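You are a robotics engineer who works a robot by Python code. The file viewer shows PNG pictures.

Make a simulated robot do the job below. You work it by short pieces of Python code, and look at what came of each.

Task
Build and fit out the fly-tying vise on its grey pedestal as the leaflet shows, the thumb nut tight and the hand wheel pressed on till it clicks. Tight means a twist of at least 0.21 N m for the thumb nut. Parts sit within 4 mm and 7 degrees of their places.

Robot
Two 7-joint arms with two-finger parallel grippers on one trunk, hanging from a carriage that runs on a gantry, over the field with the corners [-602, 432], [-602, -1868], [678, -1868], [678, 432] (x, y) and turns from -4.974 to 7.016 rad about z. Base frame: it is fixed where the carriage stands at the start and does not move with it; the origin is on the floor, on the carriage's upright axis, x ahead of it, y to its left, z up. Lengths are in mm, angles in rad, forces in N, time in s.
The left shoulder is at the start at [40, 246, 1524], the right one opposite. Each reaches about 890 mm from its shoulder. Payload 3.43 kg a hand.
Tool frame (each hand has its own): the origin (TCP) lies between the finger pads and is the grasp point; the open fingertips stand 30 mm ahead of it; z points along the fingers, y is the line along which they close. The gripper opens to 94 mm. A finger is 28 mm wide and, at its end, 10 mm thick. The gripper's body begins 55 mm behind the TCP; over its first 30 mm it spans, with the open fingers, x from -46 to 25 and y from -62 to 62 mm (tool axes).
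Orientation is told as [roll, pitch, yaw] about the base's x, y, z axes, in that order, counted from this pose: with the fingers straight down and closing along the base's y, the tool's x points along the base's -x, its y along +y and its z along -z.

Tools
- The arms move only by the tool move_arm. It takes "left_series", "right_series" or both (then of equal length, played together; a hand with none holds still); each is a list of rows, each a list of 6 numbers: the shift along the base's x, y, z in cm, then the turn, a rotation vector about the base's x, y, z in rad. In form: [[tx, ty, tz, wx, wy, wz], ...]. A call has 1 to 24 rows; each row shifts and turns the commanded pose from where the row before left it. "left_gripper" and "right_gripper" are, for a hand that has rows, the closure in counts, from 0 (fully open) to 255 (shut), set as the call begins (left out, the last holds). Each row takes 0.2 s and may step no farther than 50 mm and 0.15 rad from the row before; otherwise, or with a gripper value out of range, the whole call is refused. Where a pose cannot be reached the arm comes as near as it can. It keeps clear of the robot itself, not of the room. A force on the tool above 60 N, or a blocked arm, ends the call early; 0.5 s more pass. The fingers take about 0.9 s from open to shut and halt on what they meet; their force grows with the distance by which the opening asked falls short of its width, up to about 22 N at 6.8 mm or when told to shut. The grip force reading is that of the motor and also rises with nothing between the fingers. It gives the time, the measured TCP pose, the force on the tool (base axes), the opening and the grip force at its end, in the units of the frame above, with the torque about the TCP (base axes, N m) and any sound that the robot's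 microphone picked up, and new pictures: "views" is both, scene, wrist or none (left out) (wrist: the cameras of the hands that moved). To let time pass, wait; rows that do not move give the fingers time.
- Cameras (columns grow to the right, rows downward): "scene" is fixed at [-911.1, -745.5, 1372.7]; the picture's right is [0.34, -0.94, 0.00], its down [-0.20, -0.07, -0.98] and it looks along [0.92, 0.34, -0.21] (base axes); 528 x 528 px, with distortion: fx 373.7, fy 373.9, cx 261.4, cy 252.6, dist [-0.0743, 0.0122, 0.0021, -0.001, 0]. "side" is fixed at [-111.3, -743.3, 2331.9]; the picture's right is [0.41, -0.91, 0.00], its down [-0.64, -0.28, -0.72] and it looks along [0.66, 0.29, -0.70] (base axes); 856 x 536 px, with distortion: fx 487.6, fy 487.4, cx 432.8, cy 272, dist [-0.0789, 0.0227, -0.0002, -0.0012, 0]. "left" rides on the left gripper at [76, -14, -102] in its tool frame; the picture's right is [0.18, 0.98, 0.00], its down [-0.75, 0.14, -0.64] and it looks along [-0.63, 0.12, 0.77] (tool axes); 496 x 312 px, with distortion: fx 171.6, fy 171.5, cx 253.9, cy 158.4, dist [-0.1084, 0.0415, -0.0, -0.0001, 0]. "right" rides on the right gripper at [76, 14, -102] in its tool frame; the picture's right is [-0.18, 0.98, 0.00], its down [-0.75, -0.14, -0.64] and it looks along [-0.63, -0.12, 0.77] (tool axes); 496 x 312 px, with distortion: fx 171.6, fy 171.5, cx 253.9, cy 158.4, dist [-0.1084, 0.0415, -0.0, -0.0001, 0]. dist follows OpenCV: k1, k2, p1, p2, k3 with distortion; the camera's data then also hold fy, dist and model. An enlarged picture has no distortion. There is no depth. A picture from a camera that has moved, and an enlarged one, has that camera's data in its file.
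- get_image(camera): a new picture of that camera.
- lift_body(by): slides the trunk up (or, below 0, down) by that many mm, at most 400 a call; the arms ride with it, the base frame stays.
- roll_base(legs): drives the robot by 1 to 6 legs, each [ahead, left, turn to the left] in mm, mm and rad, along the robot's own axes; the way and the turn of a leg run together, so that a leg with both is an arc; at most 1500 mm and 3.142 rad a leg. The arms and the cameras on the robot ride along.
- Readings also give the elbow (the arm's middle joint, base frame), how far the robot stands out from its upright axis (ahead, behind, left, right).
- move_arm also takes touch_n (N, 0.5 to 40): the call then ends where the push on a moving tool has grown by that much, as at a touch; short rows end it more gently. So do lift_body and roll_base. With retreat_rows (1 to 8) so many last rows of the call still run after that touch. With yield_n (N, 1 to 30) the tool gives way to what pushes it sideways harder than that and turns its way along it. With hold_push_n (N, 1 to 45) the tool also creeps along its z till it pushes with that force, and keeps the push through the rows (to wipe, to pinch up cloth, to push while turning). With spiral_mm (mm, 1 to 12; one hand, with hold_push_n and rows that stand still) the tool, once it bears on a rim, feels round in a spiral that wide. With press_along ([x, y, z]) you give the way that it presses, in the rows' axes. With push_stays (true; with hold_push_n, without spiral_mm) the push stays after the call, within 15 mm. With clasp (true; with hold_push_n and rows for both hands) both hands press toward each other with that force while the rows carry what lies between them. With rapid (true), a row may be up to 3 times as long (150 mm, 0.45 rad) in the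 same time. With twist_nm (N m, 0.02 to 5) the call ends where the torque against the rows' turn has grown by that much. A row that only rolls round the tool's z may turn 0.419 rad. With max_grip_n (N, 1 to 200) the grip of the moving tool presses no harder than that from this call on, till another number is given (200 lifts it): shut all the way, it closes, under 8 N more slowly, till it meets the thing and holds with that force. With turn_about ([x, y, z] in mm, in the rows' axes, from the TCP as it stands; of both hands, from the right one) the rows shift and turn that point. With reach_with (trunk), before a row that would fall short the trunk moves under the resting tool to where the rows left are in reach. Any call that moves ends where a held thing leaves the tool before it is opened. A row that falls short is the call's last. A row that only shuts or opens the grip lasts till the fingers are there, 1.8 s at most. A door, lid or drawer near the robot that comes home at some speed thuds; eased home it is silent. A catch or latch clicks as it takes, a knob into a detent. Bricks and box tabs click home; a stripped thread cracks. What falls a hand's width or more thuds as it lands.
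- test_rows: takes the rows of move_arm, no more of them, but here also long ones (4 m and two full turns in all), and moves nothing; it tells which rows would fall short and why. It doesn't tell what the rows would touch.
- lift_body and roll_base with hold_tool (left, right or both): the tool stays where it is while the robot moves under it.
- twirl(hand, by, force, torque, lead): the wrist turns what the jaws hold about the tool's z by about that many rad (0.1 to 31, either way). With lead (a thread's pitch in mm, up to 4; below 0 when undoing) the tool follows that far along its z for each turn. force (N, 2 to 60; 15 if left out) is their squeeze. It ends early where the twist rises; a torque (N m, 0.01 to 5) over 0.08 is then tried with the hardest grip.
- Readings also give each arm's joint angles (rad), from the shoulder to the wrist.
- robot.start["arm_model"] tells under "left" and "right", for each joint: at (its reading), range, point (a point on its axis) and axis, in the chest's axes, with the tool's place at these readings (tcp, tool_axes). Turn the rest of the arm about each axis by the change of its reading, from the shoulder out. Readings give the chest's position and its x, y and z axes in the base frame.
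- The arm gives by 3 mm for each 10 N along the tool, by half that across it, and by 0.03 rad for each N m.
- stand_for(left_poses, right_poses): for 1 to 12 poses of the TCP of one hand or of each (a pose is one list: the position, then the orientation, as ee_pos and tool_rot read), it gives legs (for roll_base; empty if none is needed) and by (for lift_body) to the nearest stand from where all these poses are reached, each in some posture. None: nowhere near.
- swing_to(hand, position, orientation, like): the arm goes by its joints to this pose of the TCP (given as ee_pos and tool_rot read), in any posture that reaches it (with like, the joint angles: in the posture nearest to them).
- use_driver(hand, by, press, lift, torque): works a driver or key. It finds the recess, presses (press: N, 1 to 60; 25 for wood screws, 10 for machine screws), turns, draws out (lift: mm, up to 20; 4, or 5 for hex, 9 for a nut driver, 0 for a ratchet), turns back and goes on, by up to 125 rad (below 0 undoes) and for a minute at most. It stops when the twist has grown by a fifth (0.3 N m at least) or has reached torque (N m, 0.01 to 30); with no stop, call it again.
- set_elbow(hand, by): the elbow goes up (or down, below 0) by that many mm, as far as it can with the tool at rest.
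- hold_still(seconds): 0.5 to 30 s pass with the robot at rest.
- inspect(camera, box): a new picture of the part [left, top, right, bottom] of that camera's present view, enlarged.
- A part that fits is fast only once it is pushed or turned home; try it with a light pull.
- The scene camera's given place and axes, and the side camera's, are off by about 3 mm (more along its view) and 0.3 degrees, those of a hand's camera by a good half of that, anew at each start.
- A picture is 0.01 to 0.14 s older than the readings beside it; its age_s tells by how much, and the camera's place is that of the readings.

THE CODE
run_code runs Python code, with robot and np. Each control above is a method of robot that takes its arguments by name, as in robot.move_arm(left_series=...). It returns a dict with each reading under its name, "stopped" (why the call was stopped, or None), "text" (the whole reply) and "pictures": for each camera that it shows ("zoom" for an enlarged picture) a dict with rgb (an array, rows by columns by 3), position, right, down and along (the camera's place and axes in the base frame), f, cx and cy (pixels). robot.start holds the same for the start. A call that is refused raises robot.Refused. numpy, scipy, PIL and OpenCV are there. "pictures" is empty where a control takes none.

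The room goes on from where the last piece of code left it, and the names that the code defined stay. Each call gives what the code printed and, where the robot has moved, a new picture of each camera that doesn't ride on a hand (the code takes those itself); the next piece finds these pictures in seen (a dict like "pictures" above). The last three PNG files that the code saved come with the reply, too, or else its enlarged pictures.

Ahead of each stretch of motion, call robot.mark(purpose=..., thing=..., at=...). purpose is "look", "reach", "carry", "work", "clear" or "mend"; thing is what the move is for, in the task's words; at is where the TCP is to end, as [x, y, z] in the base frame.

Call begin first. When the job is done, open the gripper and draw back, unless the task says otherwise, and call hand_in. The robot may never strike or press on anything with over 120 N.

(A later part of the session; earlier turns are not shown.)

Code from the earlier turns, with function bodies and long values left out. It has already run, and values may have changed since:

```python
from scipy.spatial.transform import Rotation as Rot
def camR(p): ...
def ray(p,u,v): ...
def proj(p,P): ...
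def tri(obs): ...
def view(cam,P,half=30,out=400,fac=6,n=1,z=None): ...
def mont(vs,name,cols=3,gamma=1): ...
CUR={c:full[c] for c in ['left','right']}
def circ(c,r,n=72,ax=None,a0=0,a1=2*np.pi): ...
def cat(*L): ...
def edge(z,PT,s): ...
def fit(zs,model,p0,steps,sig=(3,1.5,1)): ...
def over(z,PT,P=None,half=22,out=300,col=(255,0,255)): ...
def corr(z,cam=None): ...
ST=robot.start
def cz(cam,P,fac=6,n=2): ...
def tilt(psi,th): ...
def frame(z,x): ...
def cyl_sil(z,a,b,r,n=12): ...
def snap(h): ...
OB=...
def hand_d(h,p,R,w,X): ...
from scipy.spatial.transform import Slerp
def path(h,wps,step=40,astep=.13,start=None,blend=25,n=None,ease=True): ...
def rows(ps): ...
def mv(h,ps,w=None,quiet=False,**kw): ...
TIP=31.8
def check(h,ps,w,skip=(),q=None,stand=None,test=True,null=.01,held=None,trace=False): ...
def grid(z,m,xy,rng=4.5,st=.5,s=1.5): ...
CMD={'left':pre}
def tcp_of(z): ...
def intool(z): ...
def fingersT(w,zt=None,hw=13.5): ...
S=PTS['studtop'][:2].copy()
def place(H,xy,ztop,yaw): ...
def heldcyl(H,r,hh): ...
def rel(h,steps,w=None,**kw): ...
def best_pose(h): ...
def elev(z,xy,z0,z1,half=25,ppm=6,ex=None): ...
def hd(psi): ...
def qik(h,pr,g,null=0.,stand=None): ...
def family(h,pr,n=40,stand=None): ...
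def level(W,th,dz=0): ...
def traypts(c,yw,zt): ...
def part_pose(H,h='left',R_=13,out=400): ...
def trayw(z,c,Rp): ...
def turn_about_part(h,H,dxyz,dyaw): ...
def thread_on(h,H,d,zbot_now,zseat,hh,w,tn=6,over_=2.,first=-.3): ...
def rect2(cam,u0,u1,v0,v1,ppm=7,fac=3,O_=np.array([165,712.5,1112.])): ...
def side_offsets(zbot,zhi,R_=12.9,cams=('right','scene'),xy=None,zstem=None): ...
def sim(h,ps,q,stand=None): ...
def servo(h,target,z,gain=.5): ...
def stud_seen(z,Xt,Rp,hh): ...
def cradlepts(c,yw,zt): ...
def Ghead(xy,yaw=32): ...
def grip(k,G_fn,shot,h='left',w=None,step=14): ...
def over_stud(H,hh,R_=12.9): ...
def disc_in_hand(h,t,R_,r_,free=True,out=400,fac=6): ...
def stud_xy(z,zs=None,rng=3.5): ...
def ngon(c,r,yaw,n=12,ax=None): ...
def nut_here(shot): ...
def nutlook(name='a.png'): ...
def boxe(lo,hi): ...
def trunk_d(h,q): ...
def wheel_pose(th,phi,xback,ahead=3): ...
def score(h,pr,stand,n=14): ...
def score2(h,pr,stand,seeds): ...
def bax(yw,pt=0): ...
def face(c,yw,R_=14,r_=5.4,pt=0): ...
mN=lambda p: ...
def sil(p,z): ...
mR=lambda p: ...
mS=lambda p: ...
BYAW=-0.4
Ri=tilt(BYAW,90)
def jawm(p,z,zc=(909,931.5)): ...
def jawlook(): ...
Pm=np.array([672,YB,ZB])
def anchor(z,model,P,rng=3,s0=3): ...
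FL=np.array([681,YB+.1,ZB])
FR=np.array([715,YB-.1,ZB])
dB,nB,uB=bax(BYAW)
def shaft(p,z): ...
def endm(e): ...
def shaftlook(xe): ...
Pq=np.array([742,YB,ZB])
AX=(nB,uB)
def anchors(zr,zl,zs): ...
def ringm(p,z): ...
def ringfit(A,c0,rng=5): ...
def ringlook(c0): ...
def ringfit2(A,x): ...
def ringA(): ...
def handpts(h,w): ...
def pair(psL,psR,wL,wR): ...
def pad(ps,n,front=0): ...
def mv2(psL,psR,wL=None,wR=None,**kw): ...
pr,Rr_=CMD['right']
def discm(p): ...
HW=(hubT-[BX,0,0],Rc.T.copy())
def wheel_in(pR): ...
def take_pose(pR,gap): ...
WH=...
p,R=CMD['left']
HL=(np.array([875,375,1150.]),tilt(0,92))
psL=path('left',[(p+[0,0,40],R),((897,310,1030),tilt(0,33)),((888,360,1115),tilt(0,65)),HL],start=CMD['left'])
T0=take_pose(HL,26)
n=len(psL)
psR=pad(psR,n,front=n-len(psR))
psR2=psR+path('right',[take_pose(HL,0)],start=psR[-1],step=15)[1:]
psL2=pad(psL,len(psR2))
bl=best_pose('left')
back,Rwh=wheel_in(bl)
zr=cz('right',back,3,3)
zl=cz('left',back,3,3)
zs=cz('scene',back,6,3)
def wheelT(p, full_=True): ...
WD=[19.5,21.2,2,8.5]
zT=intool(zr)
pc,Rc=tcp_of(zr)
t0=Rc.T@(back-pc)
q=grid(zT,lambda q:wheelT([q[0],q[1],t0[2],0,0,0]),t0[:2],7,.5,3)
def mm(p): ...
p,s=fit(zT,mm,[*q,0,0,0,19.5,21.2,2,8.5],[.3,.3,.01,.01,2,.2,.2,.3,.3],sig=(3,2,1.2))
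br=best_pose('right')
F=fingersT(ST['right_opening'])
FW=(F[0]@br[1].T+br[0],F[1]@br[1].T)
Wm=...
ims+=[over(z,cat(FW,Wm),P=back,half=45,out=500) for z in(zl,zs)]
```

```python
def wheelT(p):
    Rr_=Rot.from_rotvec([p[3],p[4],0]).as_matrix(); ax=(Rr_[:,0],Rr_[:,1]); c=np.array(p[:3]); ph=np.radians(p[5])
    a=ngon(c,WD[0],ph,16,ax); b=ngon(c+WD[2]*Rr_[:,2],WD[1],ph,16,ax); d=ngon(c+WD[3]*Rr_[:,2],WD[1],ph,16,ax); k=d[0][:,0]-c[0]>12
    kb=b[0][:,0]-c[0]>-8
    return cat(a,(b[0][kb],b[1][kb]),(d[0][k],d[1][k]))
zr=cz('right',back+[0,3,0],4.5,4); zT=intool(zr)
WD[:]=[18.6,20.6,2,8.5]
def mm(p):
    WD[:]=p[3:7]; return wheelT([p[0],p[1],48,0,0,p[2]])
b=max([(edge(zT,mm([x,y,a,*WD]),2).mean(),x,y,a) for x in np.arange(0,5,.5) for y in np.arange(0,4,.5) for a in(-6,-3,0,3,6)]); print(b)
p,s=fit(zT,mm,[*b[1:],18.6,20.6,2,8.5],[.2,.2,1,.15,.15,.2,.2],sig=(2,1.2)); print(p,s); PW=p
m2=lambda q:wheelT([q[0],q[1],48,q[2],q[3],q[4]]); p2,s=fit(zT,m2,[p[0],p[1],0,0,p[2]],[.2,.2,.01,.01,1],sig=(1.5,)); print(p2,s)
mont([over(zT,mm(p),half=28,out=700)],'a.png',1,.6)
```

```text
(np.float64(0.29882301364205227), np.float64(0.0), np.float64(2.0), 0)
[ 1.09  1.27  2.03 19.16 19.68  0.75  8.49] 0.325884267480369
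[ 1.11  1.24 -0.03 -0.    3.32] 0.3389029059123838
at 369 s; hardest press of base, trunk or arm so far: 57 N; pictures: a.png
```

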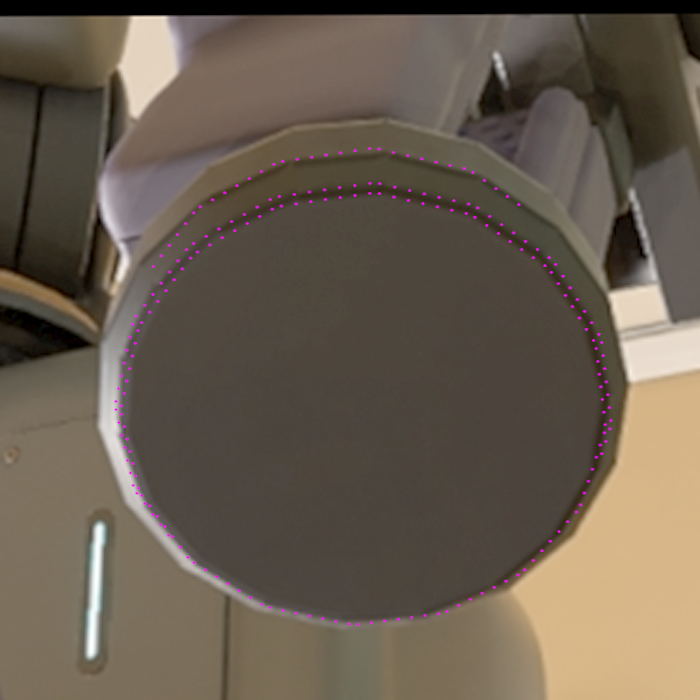

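```python
p,R=CMD['right']; robot.mark(purpose='reach',thing='hand wheel',at=(p+R@[1,1.2,26]).tolist())
r=rel('right',[R@[.6,.7,8],R@[.4,.5,11],R@[0,0,7]])
def wheellook(zb):
    snap('right'); pc,Rc=tcp_of(corr(CUR['right'],'right')); zr=cz('right',pc+Rc@[1,0,zb],3.5,3); zT=intool(zr)
    def m(p,r0=19.1):
        Rr_=Rot.from_rotvec([p[4],p[5],0]).as_matrix() if len(p)>4 else np.eye(3); ax=(Rr_[:,0],Rr_[:,1]); c=np.array(p[:3]); ph=np.radians(p[3])
        o=[ngon(c,r0,ph,16,ax)]
        for dz,lim in((2.2,9),(8.8,13)):
            d=ngon(c+dz*Rr_[:,2],21.3,ph,16,ax); k=d[0][:,0]-c[0]>lim; o.append((d[0][k],d[1][k]))
        P,T=cat(*o); k=P[:,1]<c[1]+13; return P[k],T[k]
    b=max([(edge(zT,m([x,y,zb,2]),2).mean(),x,y) for x in np.arange(-3,3.1,.5) for y in np.arange(-2.5,2.6,.5)])
    p,s=fit(zT,m,[b[1],b[2],zb,2],[.2,.2,.4,1],sig=(2,1.3)); print('back face in tool',p,'%.2f'%s)
    return p,over(zT,m(p),P=np.array([0,0,zb]),half=34,out=480),zT,m
pw,im,zT,mW=wheellook(22)
zl=cz('left',back,3,2); zs=cz('scene',back,6,3)
mont([im]+[view(None,back,45,480,z=z) for z in(zl,zs)],'a.png',3,.6)
```

```text
t=370.1 stopped=None
  right [ 942.4  376.8 1139.4] rpy [-1.748, -0.118, -1.547] F [0.3, -0.2, 0.6] T [-0.01, 0.04, 0.02] open 57.7 grip 0.0 
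     q [ 0.85  0.75 -1.19  1.51 -1.13  1.25 -1.23] elbow [1186.3, 82.2, 1234.7]
  text: right joints allow a turn about the tool's z of: [4.363, -3.316] | hardest press of base, trunk or arm so far: 57 N | stops so far: 1
Traceback (most recent call last):
  File "code11", line 28, in <lambda>
    f=lambda x:-sum(edge(z,model(p+x*steps,z) if model.__code__.co_argcount>1 else model(p+x*steps),s).mean() for z in zs)
                ~~~^^^^^^^^^^^^^^^^^^^^^^^^^^^^^^^^^^^^^^^^^^^^^^^^^^^^^^^^^^^^^^^^^^^^^^^^^^^^^^^^^^^^^^^^^^^^^^^^^^^^^^^
  File "code11", line 28, in <genexpr>
    f=lambda x:-sum(edge(z,model(p+x*steps,z) if model.__code__.co_argcount>1 else model(p+x*steps),s).mean() for z in zs)
                           ~~~~~^^^^^^^^^^^^^
  File "code152", line 8, in m
    o=[ngon(c,r0,ph,16,ax)]
       ~~~~^^^^^^^^^^^^^^^
  File "code96", line 3, in ngon
    C=[np.array(c,float)+r/np.cos(np.pi/n)*(np.cos(yaw+(k+.5)*2*np.pi/n)*e1+np.sin(yaw+(k+.5)*2*np.pi/n)*e2) for k in range(n)]
                         ~^~~~~~~~~~~~~~~~
TypeError: unsupported operand type(s) for /: 'dict' and 'float'
at 370 s; hardest press of base, trunk or arm so far: 57 N; pictures: scene, side, 1363_zoom.png, 1364_zoom.png, 1365_zoom.png
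```

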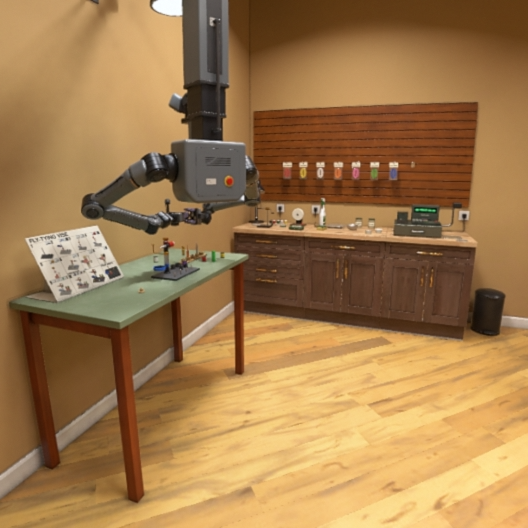

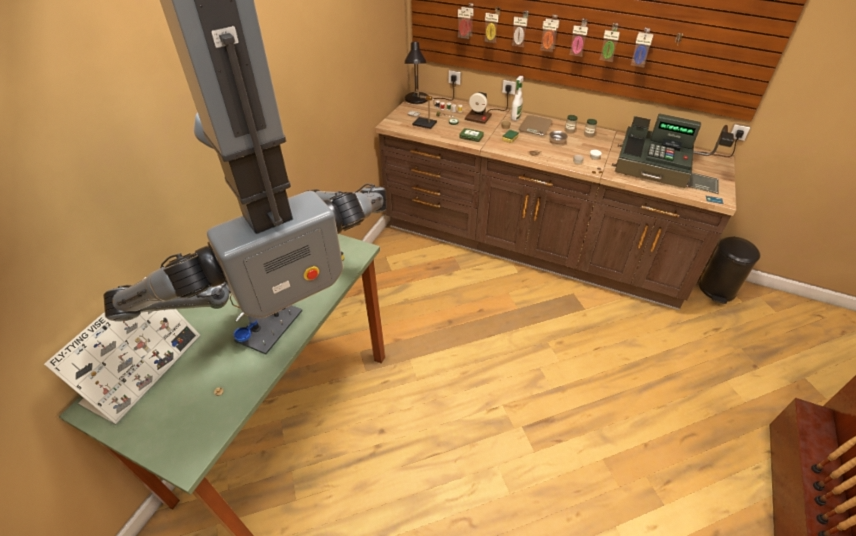

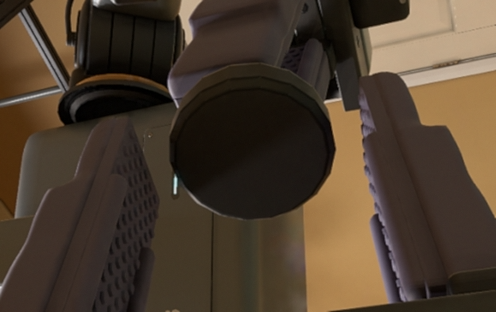

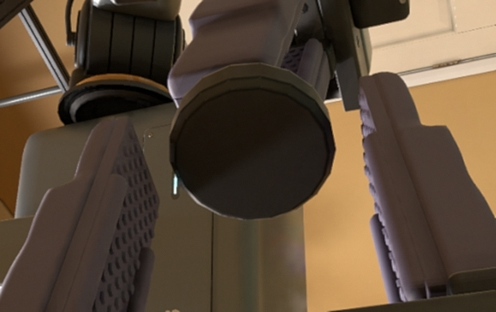

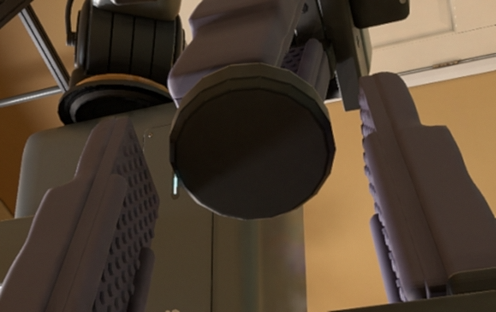

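```python
def wheellook(zb):
    snap('right'); pc,Rc=tcp_of(corr(CUR['right'],'right')); zr=cz('right',pc+Rc@[1,0,zb],3.5,3); zT=intool(zr)
    def m(p):
        Rr_=Rot.from_rotvec([p[4],p[5],0]).as_matrix() if len(p)>4 else np.eye(3); ax=(Rr_[:,0],Rr_[:,1]); c=np.array(p[:3]); ph=np.radians(p[3])
        o=[ngon(c,19.1,ph,16,ax)]
        for dz,lim in((2.2,9),(8.8,13)):
            d=ngon(c+dz*Rr_[:,2],21.3,ph,16,ax); k=d[0][:,0]-c[0]>lim; o.append((d[0][k],d[1][k]))
        P,T=cat(*o); k=P[:,1]<c[1]+13; return P[k],T[k]
    b=max([(edge(zT,m([x,y,zb,2]),2).mean(),x,y) for x in np.arange(-3,3.1,.5) for y in np.arange(-2.5,2.6,.5)])
    p,s=fit(zT,m,[b[1],b[2],zb,2],[.2,.2,.4,1],sig=(2,1.3)); print('back face in tool',p,'%.2f'%s)
    return p,over(zT,m(p),P=np.array([0,0,zb]),half=34,out=480),zT,m
pw,im,zT,mW=wheellook(22)
zl=cz('left',back,3,2); zs=cz('scene',back,6,3)
mont([im]+[view(None,back,45,480,z=z) for z in(zl,zs)],'a.png',3,.6)
```

```text
back face in tool [ 1.13  1.06 21.69  2.75] 0.31
at 370 s; hardest press of base, trunk or arm so far: 57 N; pictures: a.png
```

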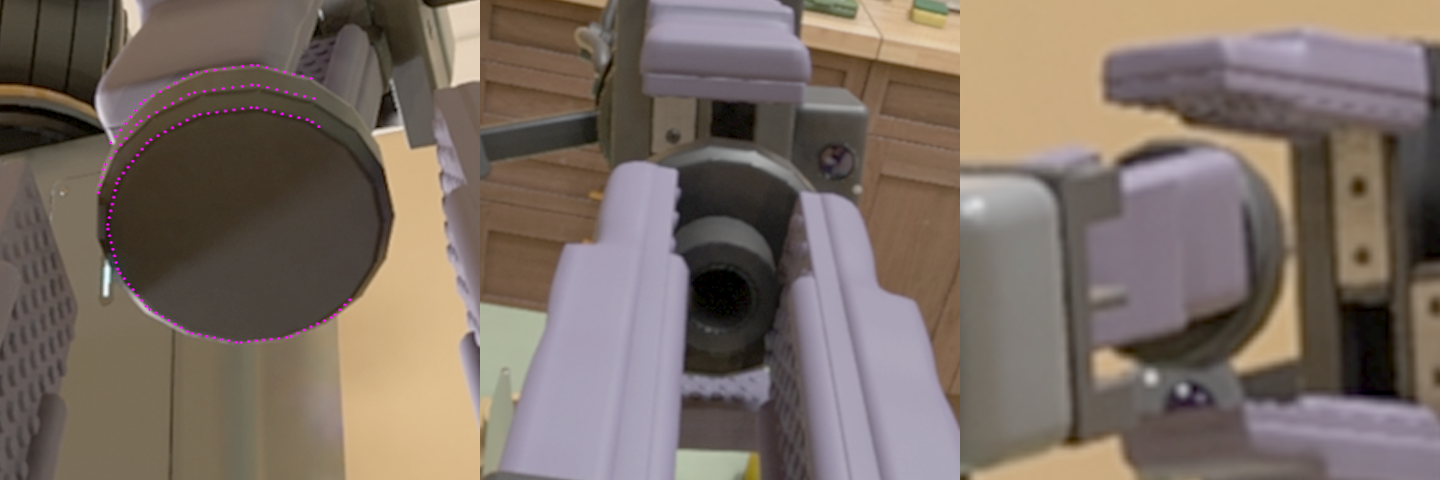

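```python
p,R=CMD['right']
r=rel('right',[R@[0,.9,2],[0,0,0],[0,0,0],[0,0,0]],0); print('left F',ST['left_wrist_force'],ST['left_wrist_torque'])
pw,im,zT,mW=wheellook(20)
bl=best_pose('left'); br=best_pose('right'); back,Rwh=wheel_in(bl); print('by kinematics',br[1].T@(back-br[0]),br[1].T@Rwh[:,2])
mont([im],'a.png',1,.6)
```

```text
t=371.4 stopped=None
  right [ 939.8  375.4 1138.6] rpy [-1.751, -0.118, -1.54] F [2.3, -1.6, 2.2] T [-0.02, 0.04, 0.02] open 42.8 grip 22.1 
     q [ 0.85  0.75 -1.19  1.52 -1.13  1.25 -1.23] elbow [1187.1, 83.7, 1232.2]
  text: right joints allow a turn about the tool's z of: [4.363, -3.316] | hardest press of base, trunk or arm so far: 57 N | stops so far: 1
left F [-0.3, 1.9, -2.9] [0.04, 0.1, 0.09]
back face in tool [ 2.1   1.18 19.96  3.33] 0.32
by kinematics [ 1.03 -1.16 19.14] [ 0.   -0.01  1.  ]
at 371 s; hardest press of base, trunk or arm so far: 57 N; pictures: scene, side, a.png
```

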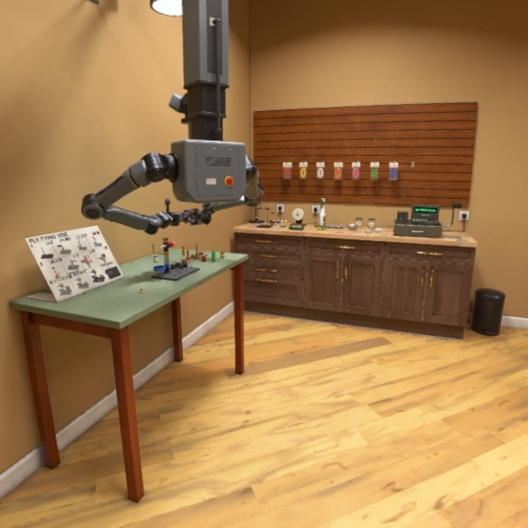

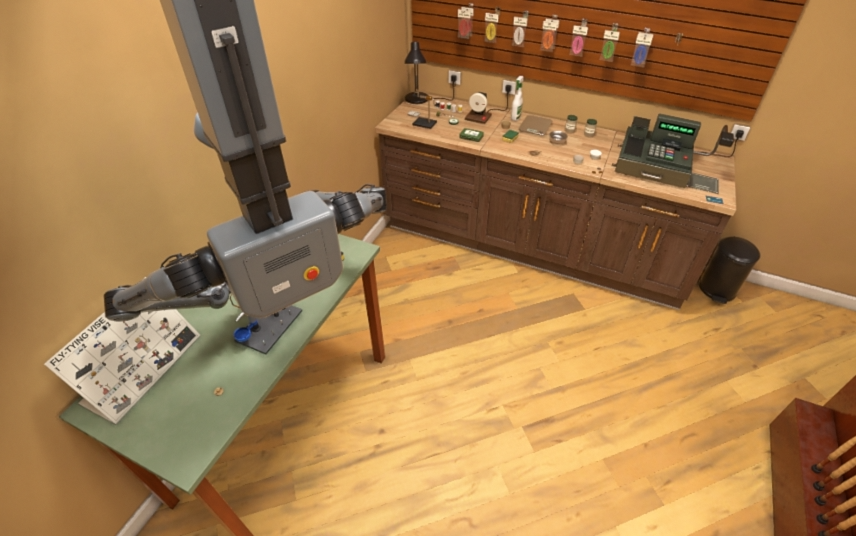

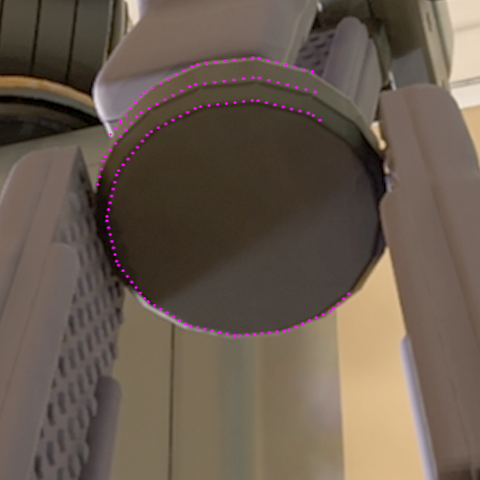

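```python
r=mv('left',[[0]*6],34); print('right',ST['right_opening'],ST['right_wrist_force'])
pw,im,zT,mW=wheellook(20)
p,R=CMD['left']; LB=(np.array([643.8,346.,1018.3]),Ri)
psL=path('left',[(p-45*R[:,2],R),((700,358,1125),tilt(0,91)),((640,345,1085),Ri),(LB[0]+[-3,0,30],Ri),LB],start=CMD['left'],blend=20)
p,R=CMD['right']; RW=frame(-dB,R[:,0]); WP=(np.array([733+18+45,pr[1]-1.3,pr[2]+.6]),RW); print(pr,WP)
psR=path('right',[((880,360,1080),Slerp([0,1],Rot.from_matrix([R,RW]))(.6).as_matrix()),(WP[0]+[25,2,10],RW),WP],start=CMD['right'],n=len(psL)-3); psR=pad(psR,len(psL),front=2)
WHR=np.array([[2+r_*np.cos(a),r_*np.sin(a),z_] for r_,z_ in((21.5,20),(21.5,31),(9.5,45)) for a in np.linspace(0,6.28,12,endpoint=False)])
check('left',psL,34,null=0,test=False); check('right',psR,43,null=0,test=False,held=WHR); pair(psL,psR,34,43)
print('wheel to left hand',[round(min(d.min() for d in hand_d('left',a[0],a[1],34,WHR@b[1].T+b[0]).values())) for a,b in zip(psL,psR)])
print(robot.test_rows(left_series=rows(psL),right_series=rows(psR))['text']); mont([im],'a.png',1,.6)
```

```text
t=372.3 stopped=None
  left [ 875.7  375.5 1150.6] rpy [-3.12, 1.532, 0.024] F [-0.4, 0.4, 0.2] T [-0.01, 0.01, -0.02] open 34.0 grip 0.1 
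     q [ 0.93  0.75 -2.    2.25  0.76 -0.18 -2.51] elbow [398.9, 543.3, 1230.5]
  text: left joints allow a turn about the tool's z of: [0.524, -5.585] | hardest press of base, trunk or arm so far: 57 N | stops so far: 1
right 42.8 [1.2, -0.3, -0.9]
back face in tool [ 2.13  1.23 19.89  2.57] 0.33
[ 744.    343.97 1016.  ] (array([ 796.  ,  342.67, 1016.6 ]), array([[ 0.01, -0.  , -1.  ],
       [ 0.99, -0.12,  0.01],
       [-0.12, -0.99, -0.  ]]))
rows 9 ik err 0.0 margin 0.09 J2min 0.82 q [ 0.63  1.14 -2.3   2.09  0.96  0.5  -2.61] elbow [ 258.  477. 1258.]
  clear: ['finger-head 7@9', 'finger-jaw 7@8.5', 'finger-nut 8@9', 'finger-stack 11@9', 'finger-stem 17@9', 'body-jaw 22@9', 'wrist-nut 36@0']
rows 9 ik err 0.0 margin 0.34 J2min 0.61 q [ 0.6   0.61 -1.25  1.6  -0.93  0.8  -1.24] elbow [1135.   77. 1163.]
  clear: ['held-jaw 20@9', 'held-head 36@9', 'finger-jaw 37@9', 'held-stack 43@9', 'held-nut 43@9', 'held-stem 50@9', 'finger-head 50@9']
  hands apart (7.6, 'finger', 0)
wheel to left hand [2, 12, 49, 75, 92, 108, 118, 119, 92, 77]
every row is in reach
at 372 s; hardest press of base, trunk or arm so far: 57 N; pictures: scene, side, a.png
```

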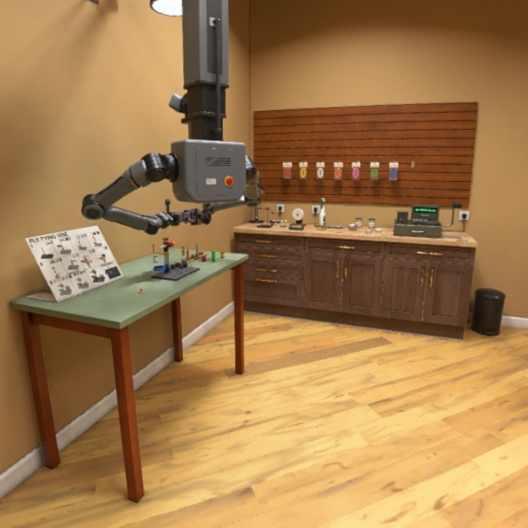

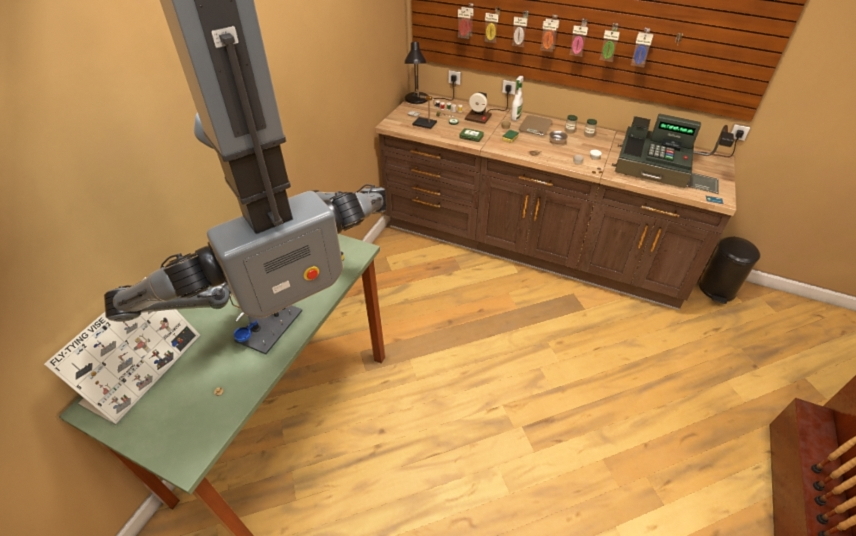

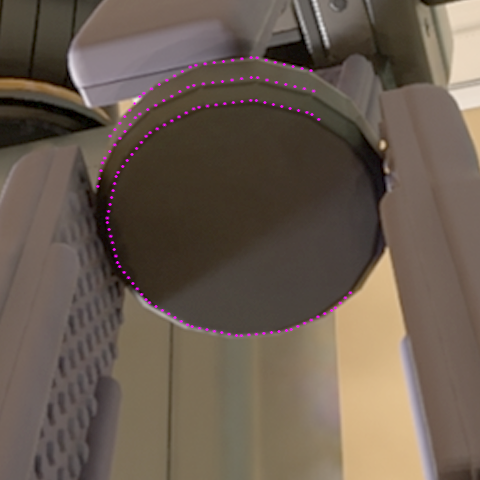

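```python
p,R=CMD['left']
psL=path('left',[(p-45*R[:,2],R),((700,358,1128),tilt(0,91)),((637,345,1090),Ri),(LB[0]+[-3,0,34],Ri)],start=CMD['left'],blend=20,step=34)+[(LB[0]+d,Ri) for d in([-2,0,20],[-1,0,8],[0,0,0])]
p,R=CMD['right']
psR=path('right',[((880,360,1080),Slerp([0,1],Rot.from_matrix([R,RW]))(.6).as_matrix()),(WP[0]+[25,2,10],RW),WP],start=CMD['right'],n=len(psL)-4); psR=pad(psR,len(psL),front=2)
check('left',psL,34,null=0,test=False); pair(psL,psR,34,43)
robot.mark(purpose='carry',thing='hand wheel',at=[767.,float(WP[0][1]),float(WP[0][2])])
r=mv2(psL,psR)
zl=cz('left',Pm+[15,0,0],3.5,3); zr=cz('right',Pq,3,3); zs=cz('scene',Pq,6,4)
mont([view(None,Pm+[15,0,0],42,480,z=zl),view(None,Pq,45,480,z=zr),view(None,Pq-[10,0,0],45,480,z=zs)],'a.png',3,.7)
```

```text
rows 13 ik err 0.0 margin 0.07 J2min 0.81 q [ 0.63  1.14 -2.3   2.09  0.96  0.5  -2.62] elbow [ 258.  477. 1258.]
  clear: ['finger-head 7@13', 'finger-jaw 7@12', 'finger-nut 8@13', 'finger-stack 11@13', 'finger-stem 17@13', 'body-jaw 22@13', 'wrist-nut 36@0']
  hands apart (7.6, 'finger', 0)
t=375.3 stopped=None
  left [ 644.7  345.8 1017.3] rpy [1.843, 1.568, -1.3] F [0.1, 0.0, -0.1] T [0.02, 0.02, 0.01] open 34.0 grip 0.1 
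     q [ 0.46  1.18 -2.08  2.09  0.85  0.52 -2.64] elbow [241.2, 461.8, 1259.9]
  right [ 796.2  341.7 1018.1] rpy [-1.571, -0.117, -1.579] F [-0.8, 0.4, 0.6] T [-0.01, 0.0, 0.0] open 42.8 grip 22.1 
     q [ 0.61  0.61 -1.26  1.59 -0.93  0.8  -1.25] elbow [1136.6, 78.4, 1165.9]
  text: left joints allow a turn about the tool's z of: [0.349, -5.585] | right joints allow a turn about the tool's z of: [4.363, -2.618] | hardest press of base, trunk or arm so far: 57 N | stops so far: 1
at 375 s; hardest press of base, trunk or arm so far: 57 N; pictures: scene, side, a.png
```

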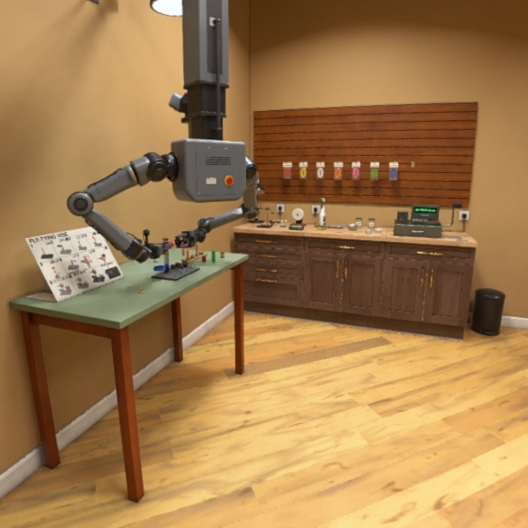

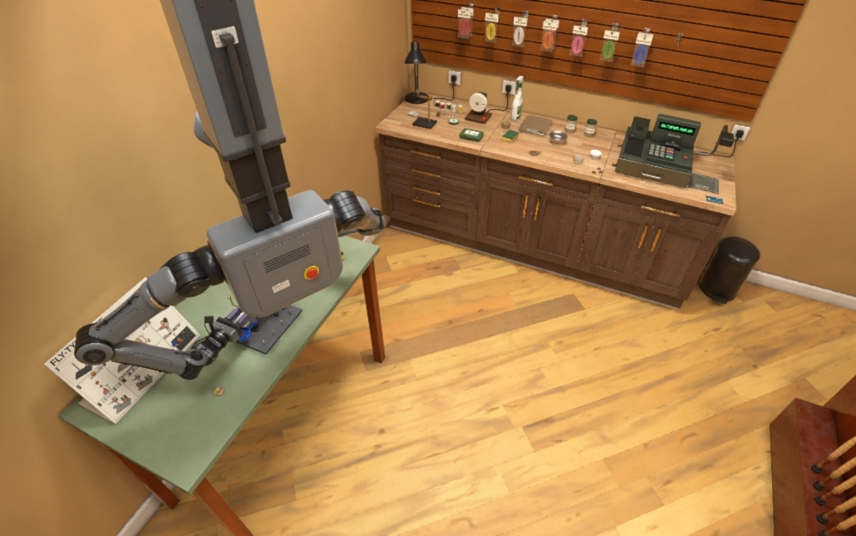

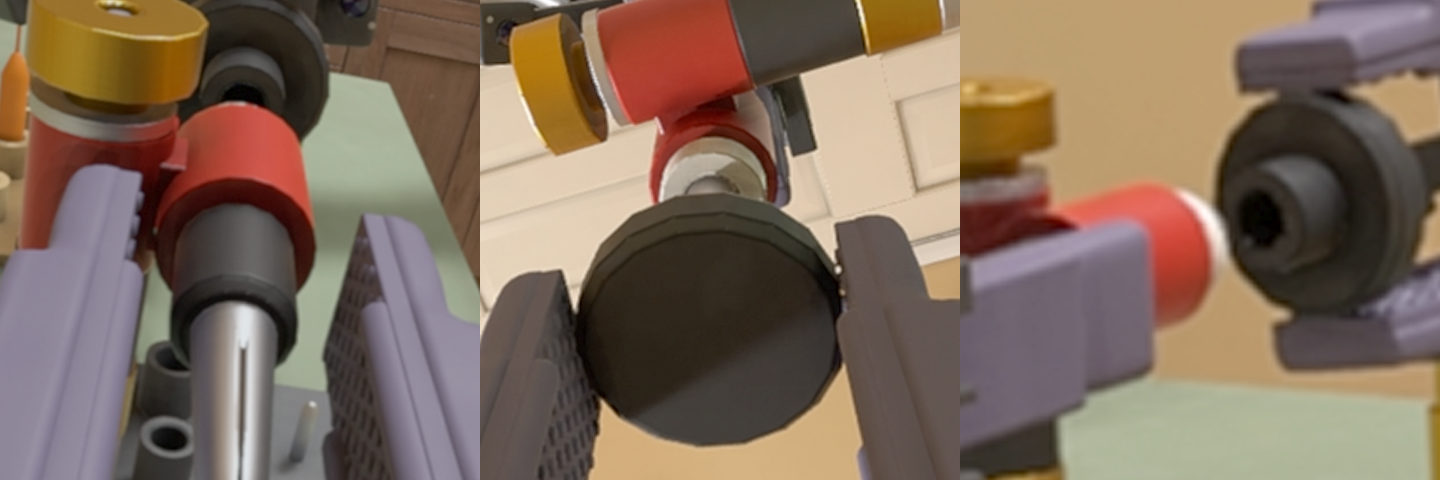

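```python
zl=cz('left',Pm+[15,0,0],5,3)
zlA=anchors(None,zl,None)[0]; pc,Rc=tcp_of(zl); sh_=zl['position']-zlA['position']; print('barrel face in left tool',Rc.T@(FL+sh_-pc))
def hubA():
    zr=cz('right',Pq,3.5,3); zl=cz('left',Pq,6,3); zs=cz('scene',Pq,6,4)
    a=anchor(zr,cat(circ(FR,14,40,ax=AX,a0=2.0,a1=4.3),circ([S[0],S[1],1029],13,20,a0=-.6,a1=1.6),circ([S[0],S[1],1001],13,20,a0=-.6,a1=1.6),cyl_sil(zr,[*S,1003],[*S,1027],13,10)),FR,rng=3)
    b=anchors(None,zl,None)[0]
    c=anchor(zs,cat(cyl_sil(zs,FL+[16,0,0],FR,14,16),circ(FR,14,24,ax=AX,a0=-1.2,a1=1.7)),FR,rng=1.5)
    return [a,b,c]
def hubm(p,z):
    c=np.array(p[:3]); d,n,u=bax(BYAW+(p[3] if len(p)>3 else 0),p[4] if len(p)>3 else 0); ax=(n,u)
    if z['cam']=='right': return cat(circ(c+25*d,19.3,30,ax=ax,a0=-.9,a1=.9),circ(c+25*d,19.3,30,ax=ax,a0=1.9,a1=4.2),circ(c+16.2*d,21.5,30,ax=ax,a0=2.2,a1=4.1))
    if z['cam']=='left': return cat(circ(c,9.5,24,ax=ax,a0=.3,a1=2.4),circ(c+16.2*d,21.5,24,ax=ax,a0=-.4,a1=.5),circ(c+22.8*d,21.5,24,ax=ax,a0=.6,a1=1.7))
    return cat(circ(c,9.5,24,ax=ax,a0=-1.6,a1=1.7),circ(c+22.8*d,21.5,30,ax=ax,a0=-1.2,a1=1.2),circ(c+16.2*d,21.5,16,ax=ax,a0=2.0,a1=2.9),circ(c+16.2*d,21.5,10,ax=ax,a0=3.9,a1=4.4))
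def hubfit(A,c0,rng=3):
    obs=[]; c0=np.array(c0,float)
    for z in A:
        a=c0-z['position']; a/=np.linalg.norm(a); e1=np.cross(camR(z)[1],a); e1/=np.linalg.norm(e1); e2=np.cross(a,e1)
        m=lambda p:hubm(c0+p[0]*e1+p[1]*e2,z); p=grid(z,m,[0,0],rng,.5,2.5); p,s=fit(z,m,p,[.2,.2],sig=(2,1.5)); X=c0+p[0]*e1+p[1]*e2
        o,d=ray(z,*proj(z,X)[0]); print('  ',z['cam'],'at x=%.1f'%c0[0],(o+d*(c0[0]-o[0])/d[0])[1:],'%.2f'%s); obs.append((z,*proj(z,X)[0]))
    X,res=tri(obs); print('hub end',X,'res',np.round(res,2))
    mont([over(z,cat(hubm(X,z),circ(FR,14,30,ax=AX),circ(FR+[7,0,0],11.1,30,ax=AX)),P=Pq,half=36,out=480) for z in A],'a.png',3,.6); return X
A3=hubA(); X=hubfit(A3,[751,345.5,1015])
```

```text
anchor left [-0.91 -0.88] 0.51
barrel face in left tool [-1.39 -0.35 37.84]
  anchor right [-0.65  3.09] 0.36
  anchor left [-0.92 -0.8 ] 0.51
  anchor scene [ 3.34 -1.36] 0.39
   right at x=751.0 [ 347.9  1014.79] 0.40
   left at x=751.0 [ 343.49 1015.69] 0.39
   scene at x=751.0 [ 347.84 1013.69] 0.44
hub end [ 745.53  344.38 1016.03] res [0.84 1.62 1.17]
at 375 s; hardest press of base, trunk or arm so far: 57 N; pictures: a.png
```

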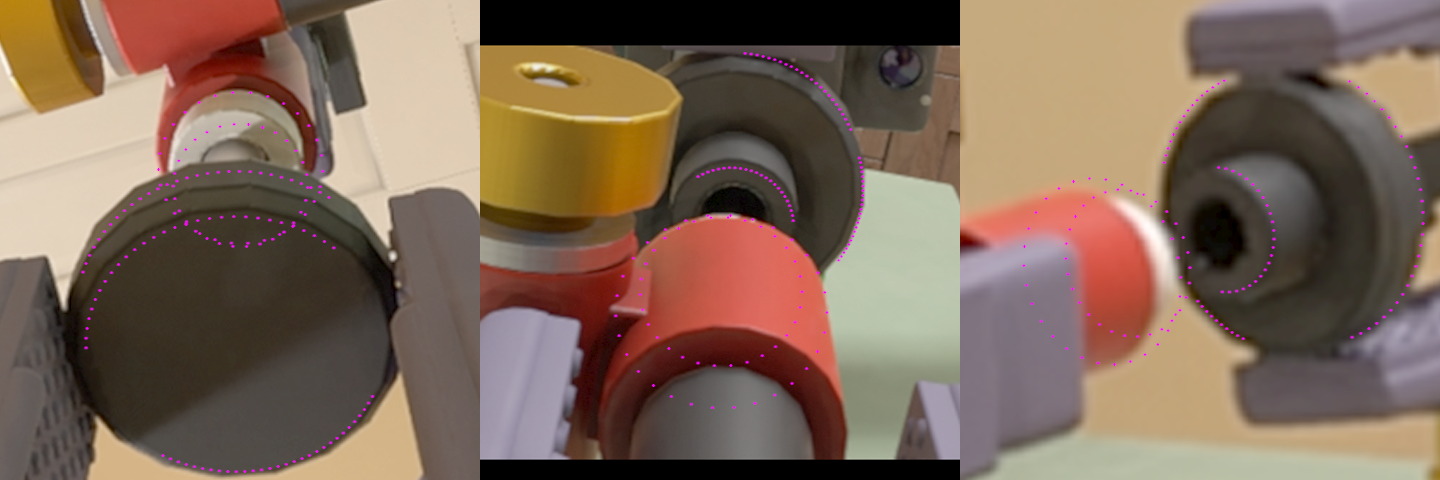

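```python
RG=FR+[0,0,0]
def hubA():
    zr=cz('right',Pq,3.5,3); zl=cz('left',Pq,6,3); zs=cz('scene',Pq,6,4)
    a=anchor(zr,cat(circ(FR,14,40,ax=AX,a0=2.0,a1=4.3),circ([S[0],S[1],1029],13,20,a0=-.6,a1=1.6),circ([S[0],S[1],1001],13,20,a0=-.6,a1=1.6),cyl_sil(zr,[*S,1003],[*S,1027],13,10),circ(RG+[7,0,0],11.1,20,ax=AX,a0=2.2,a1=4.1),circ(RG,11.1,20,ax=AX,a0=2.2,a1=4.1)),FR,rng=3,s0=2)
    b=anchors(None,zl,None)[0]
    return [a,b,zs]
def hubm(p,z):
    c=np.array(p[:3]); d,n,u=bax(BYAW+(p[3] if len(p)>3 else 0),p[4] if len(p)>3 else 0); ax=(n,u)
    if z['cam']=='right': return cat(circ(c+25*d,19.3,30,ax=ax,a0=-.9,a1=.9),circ(c+25*d,19.3,30,ax=ax,a0=1.9,a1=4.2),circ(c+22.8*d,21.5,30,ax=ax,a0=2.2,a1=4.1),circ(c+16.2*d,21.5,30,ax=ax,a0=2.2,a1=4.1))
    if z['cam']=='left': return cat(circ(c,9.5,24,ax=ax,a0=.3,a1=2.4),circ(c+16.2*d,21.5,24,ax=ax,a0=-.4,a1=.5),circ(c+22.8*d,21.5,24,ax=ax,a0=.6,a1=1.7))
    return cat(circ(c,9.5,24,ax=ax,a0=-1.6,a1=1.7),circ(c+22.8*d,21.5,30,ax=ax,a0=-1.2,a1=1.2),circ(c+16.2*d,21.5,16,ax=ax,a0=2.0,a1=2.9),circ(c+16.2*d,21.5,10,ax=ax,a0=3.9,a1=4.4))
A3=hubA()
def hub_by_hand(zA):
    pc,Rc=tcp_of(zA); sh=zA['position']-corr(zA)['position']; return pc+sh+Rc@[pw[0],pw[1],pw[2]+25]
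print('by hand',hub_by_hand(A3[0]))
X=hubfit(A3,[751,344,1015],2.5)
```

```text
anchor right [-1.21  0.08] 0.36
  anchor left [-0.92 -0.8 ] 0.51
by hand [ 753.38  345.92 1014.85]
   right at x=751.0 [ 344.57 1015.4 ] 0.38
   left at x=751.0 [ 343.48 1015.69] 0.39
   scene at x=751.0 [ 343.73 1015.32] 0.44
hub end [ 750.36  343.69 1015.62] res [0.51 0.33 0.37]
at 375 s; hardest press of base, trunk or arm so far: 57 N; pictures: a.png
```

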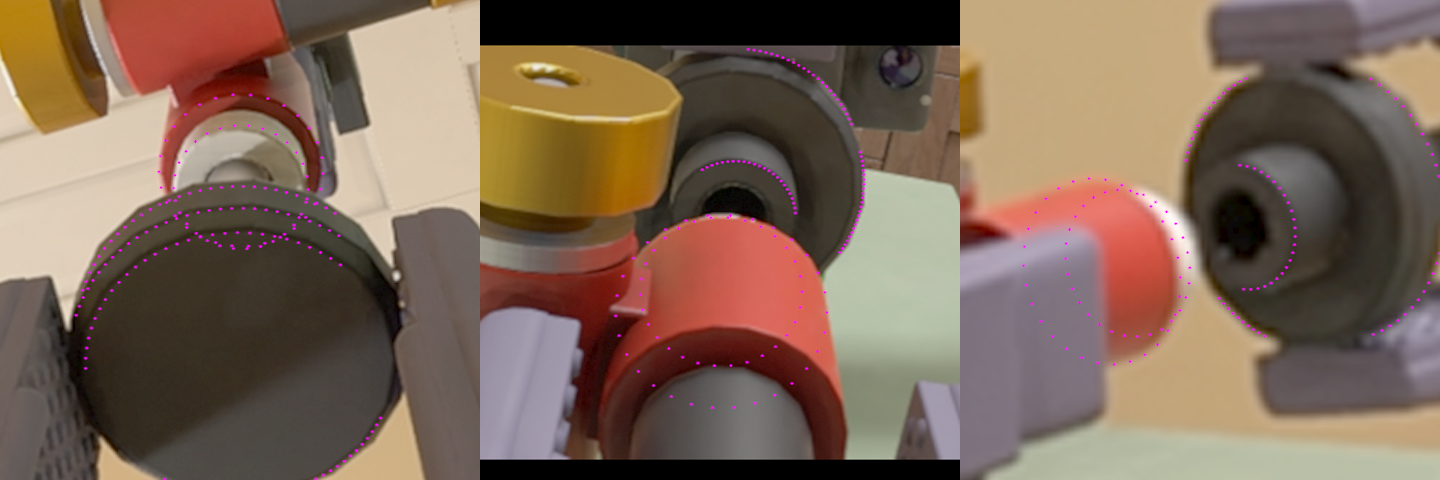

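```python
def steps(h,S_):
    p,R=CMD[h]; out=[(p,R)]
    for s in S_: p=p+np.array(s,float); out.append((p,R))
    return out
r=mv2(steps('left',[[0,0,0]]*4),steps('right',[[-3,.7,0],[-5,.8,-.1],[-4,.4,-.1],[-2,0,0]]),0,None)
A3=hubA(); print('by hand',hub_by_hand(A3[0])); X=hubfit(A3,[736.5,345.6,1015.3],2.)
```

```text
t=376.5 stopped=None
  left [ 644.5  345.9 1017.3] rpy [1.659, 1.567, -1.486] F [-0.6, 0.1, 0.2] T [0.04, 0.01, -0.01] open 19.2 grip 22.4 
     q [ 0.47  1.18 -2.08  2.09  0.85  0.52 -2.64] elbow [240.7, 463.1, 1253.9]
  right [ 780.6  345.9 1017.6] rpy [-1.573, -0.117, -1.578] F [-0.9, -0.6, -0.6] T [-0.02, 0.0, -0.01] open 42.8 grip 21.8 
     q [ 0.59  0.58 -1.26  1.6  -0.91  0.77 -1.23] elbow [1128.6, 81.4, 1163.9]
  text: left joints allow a turn about the tool's z of: [0.349, -5.585] | right joints allow a turn about the tool's z of: [4.363, -2.618] | hardest press of base, trunk or arm so far: 57 N | stops so far: 1
  anchor right [ 0.1  -0.14] 0.33
  anchor left [-0.75 -0.69] 0.47
by hand [ 737.42  347.89 1014.21]
   right at x=736.5 [ 347.17 1014.58] 0.40
   left at x=736.5 [ 345.74 1014.71] 0.41
   scene at x=736.5 [ 350.35 1011.97] 0.42
hub end [ 732.38  346.13 1014.79] res [0.94 1.44 2.14]
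at 377 s; hardest press of base, trunk or arm so far: 57 N; pictures: scene, side, a.png
```

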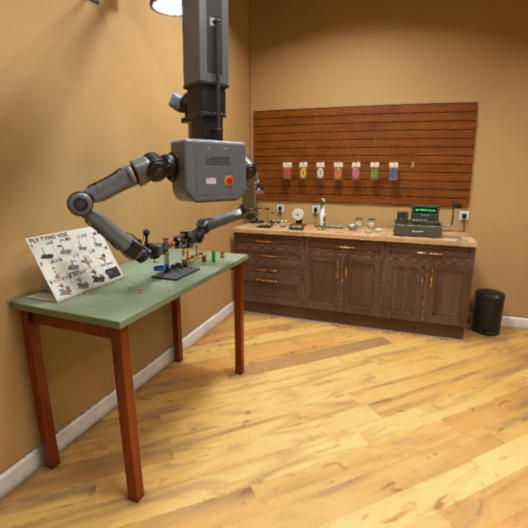

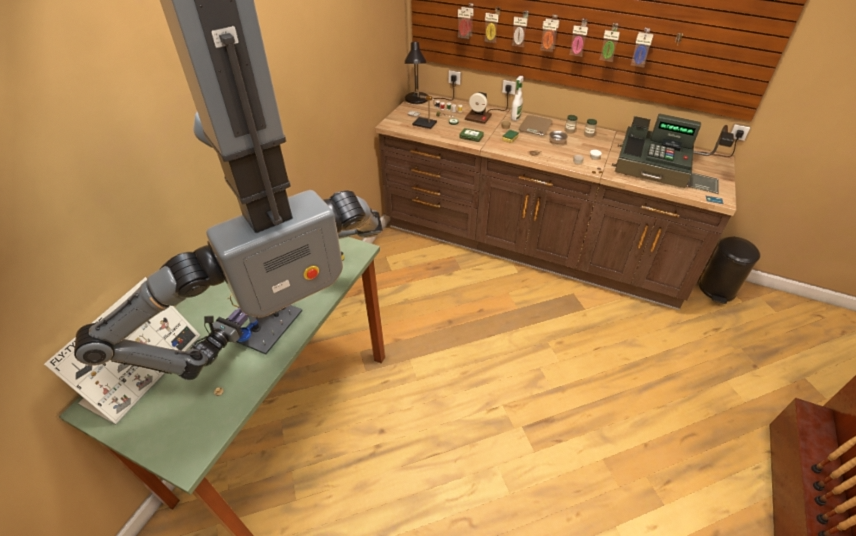

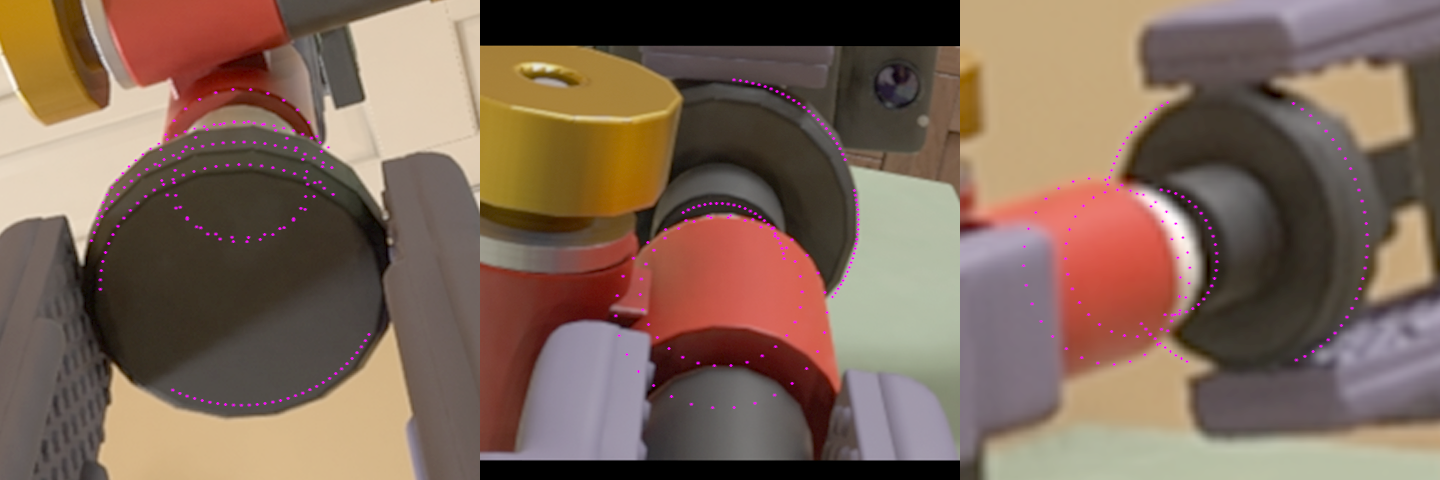

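```python
robot.mark(purpose='work',thing='hand wheel',at=[767.,345.5,1017.])
r=rel('right',[[-.9,-.15,.2]]*2+[[-.9,0,0]]*17,touch_n=6)
print('left',ST['left_ee_pos'],ST['left_wrist_force'],ST['left_opening'])
def presslook():
    zr=cz('right',Pq,3.5,2); zl=cz('left',Pm+[25,0,0],4,2); zs=cz('scene',Pq,6,4)
    mont([view(None,Pq-[10,0,0],36,480,z=zr),view(None,Pm+[25,0,5],36,480,z=zl),view(None,Pq-[18,0,0],32,480,z=zs)],'a.png',3,.6); return zr,zl,zs
Z3=presslook()
```

```text
t=380.8 stopped=stopped in row 19 (right hand): the force on the tool changed by as much as was asked; the commanded pose now lies on the row's line, as far along as the tool got
  right [ 769.2  344.9 1017.7] rpy [-1.563, -0.117, -1.58] F [1.4, 0.6, -1.2] T [0.02, 0.01, 0.02] open 42.8 grip 21.9 
     q [ 0.58  0.57 -1.26  1.61 -0.9   0.74 -1.22] elbow [1121.4, 79.7, 1160.3]
  text: right joints allow a turn about the tool's z of: [4.363, -2.618] | heard: snap | hardest press of base, trunk or arm so far: 57 N | stops so far: 1 | stopped in row 19 (right hand): the force on the tool changed by as much as was asked; the commanded pose now lies on the row's line, as far along as the tool got
left [645.1, 346.6, 1019.1] [2.3, -0.1, 0.2] 19.2
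at 381 s; hardest press of base, trunk or arm so far: 57 N; pictures: scene, side, a.png
```

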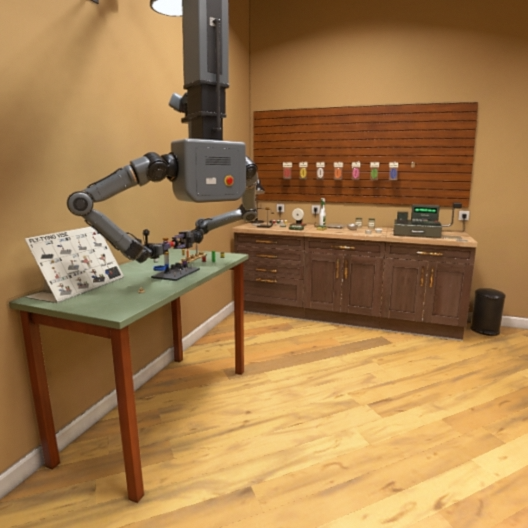

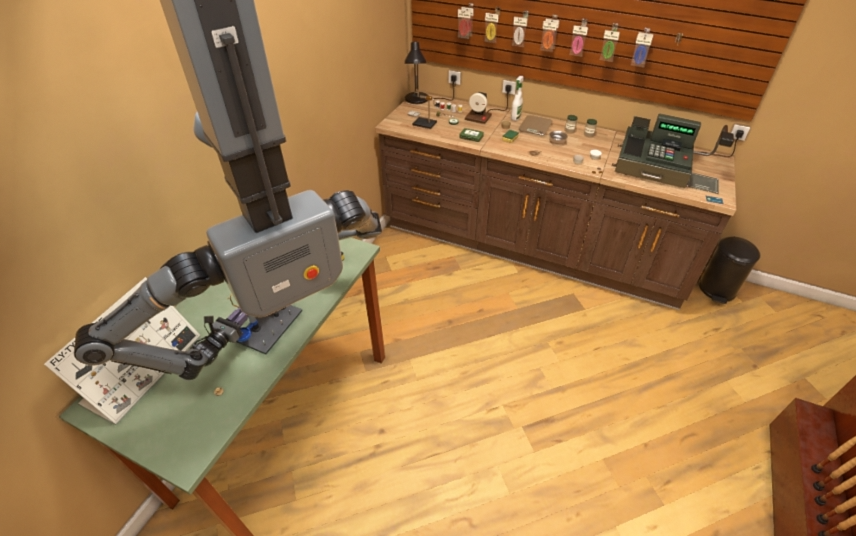

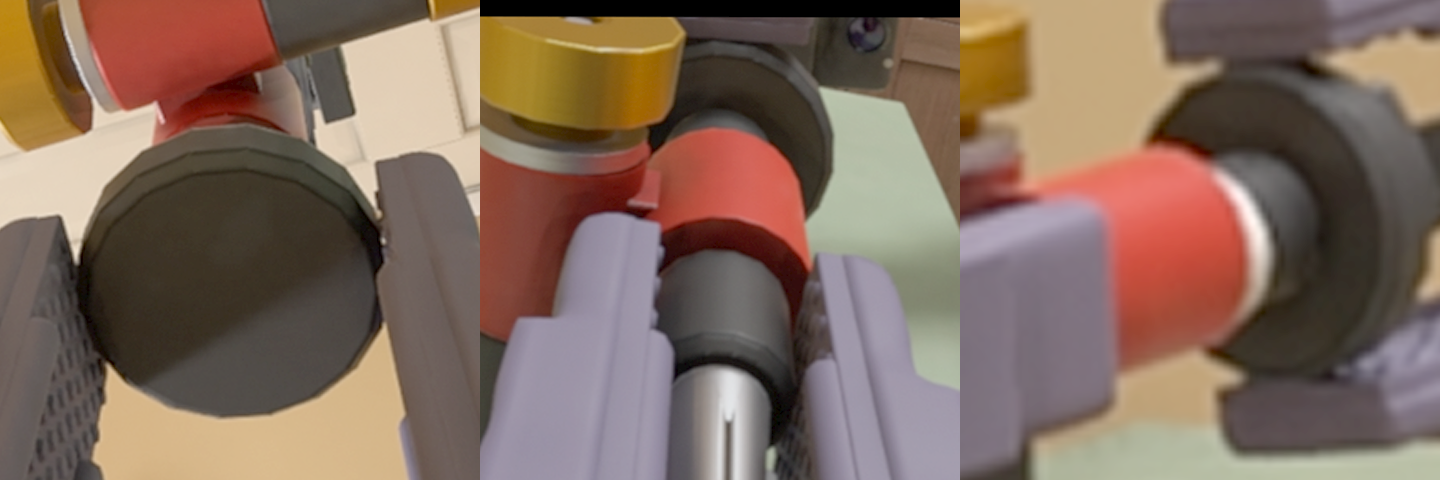

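```python
x0=best_pose('right')[0]
r=rel('right',[[.7,0,0]]*11,touch_n=6)
print('moved',best_pose('right')[0]-x0,'left',ST['left_ee_pos'],ST['left_wrist_force'])
Z3b=presslook()
```

```text
t=382.8 stopped=stopped in row 7 (right hand): the force on the tool changed by as much as was asked; the commanded pose now lies on the row's line, as far along as the tool got
  right [ 769.8  344.5 1017.5] rpy [-1.563, -0.117, -1.579] F [-0.5, 0.2, -0.1] T [-0.01, -0.05, 0.0] open 42.8 grip 21.4 
     q [ 0.58  0.57 -1.26  1.61 -0.9   0.74 -1.22] elbow [1123.8, 79.2, 1156.8]
  text: right joints allow a turn about the tool's z of: [4.363, -2.618] | hardest press of base, trunk or arm so far: 57 N | stops so far: 1 | stopped in row 7 (right hand): the force on the tool changed by as much as was asked; the commanded pose now lies on the row's line, as far along as the tool got
moved [ 0.54 -1.15 -0.04] left [644.9, 346.1, 1018.6] [0.6, 0.4, 0.0]
at 383 s; hardest press of base, trunk or arm so far: 57 N; pictures: scene, side, a.png
```

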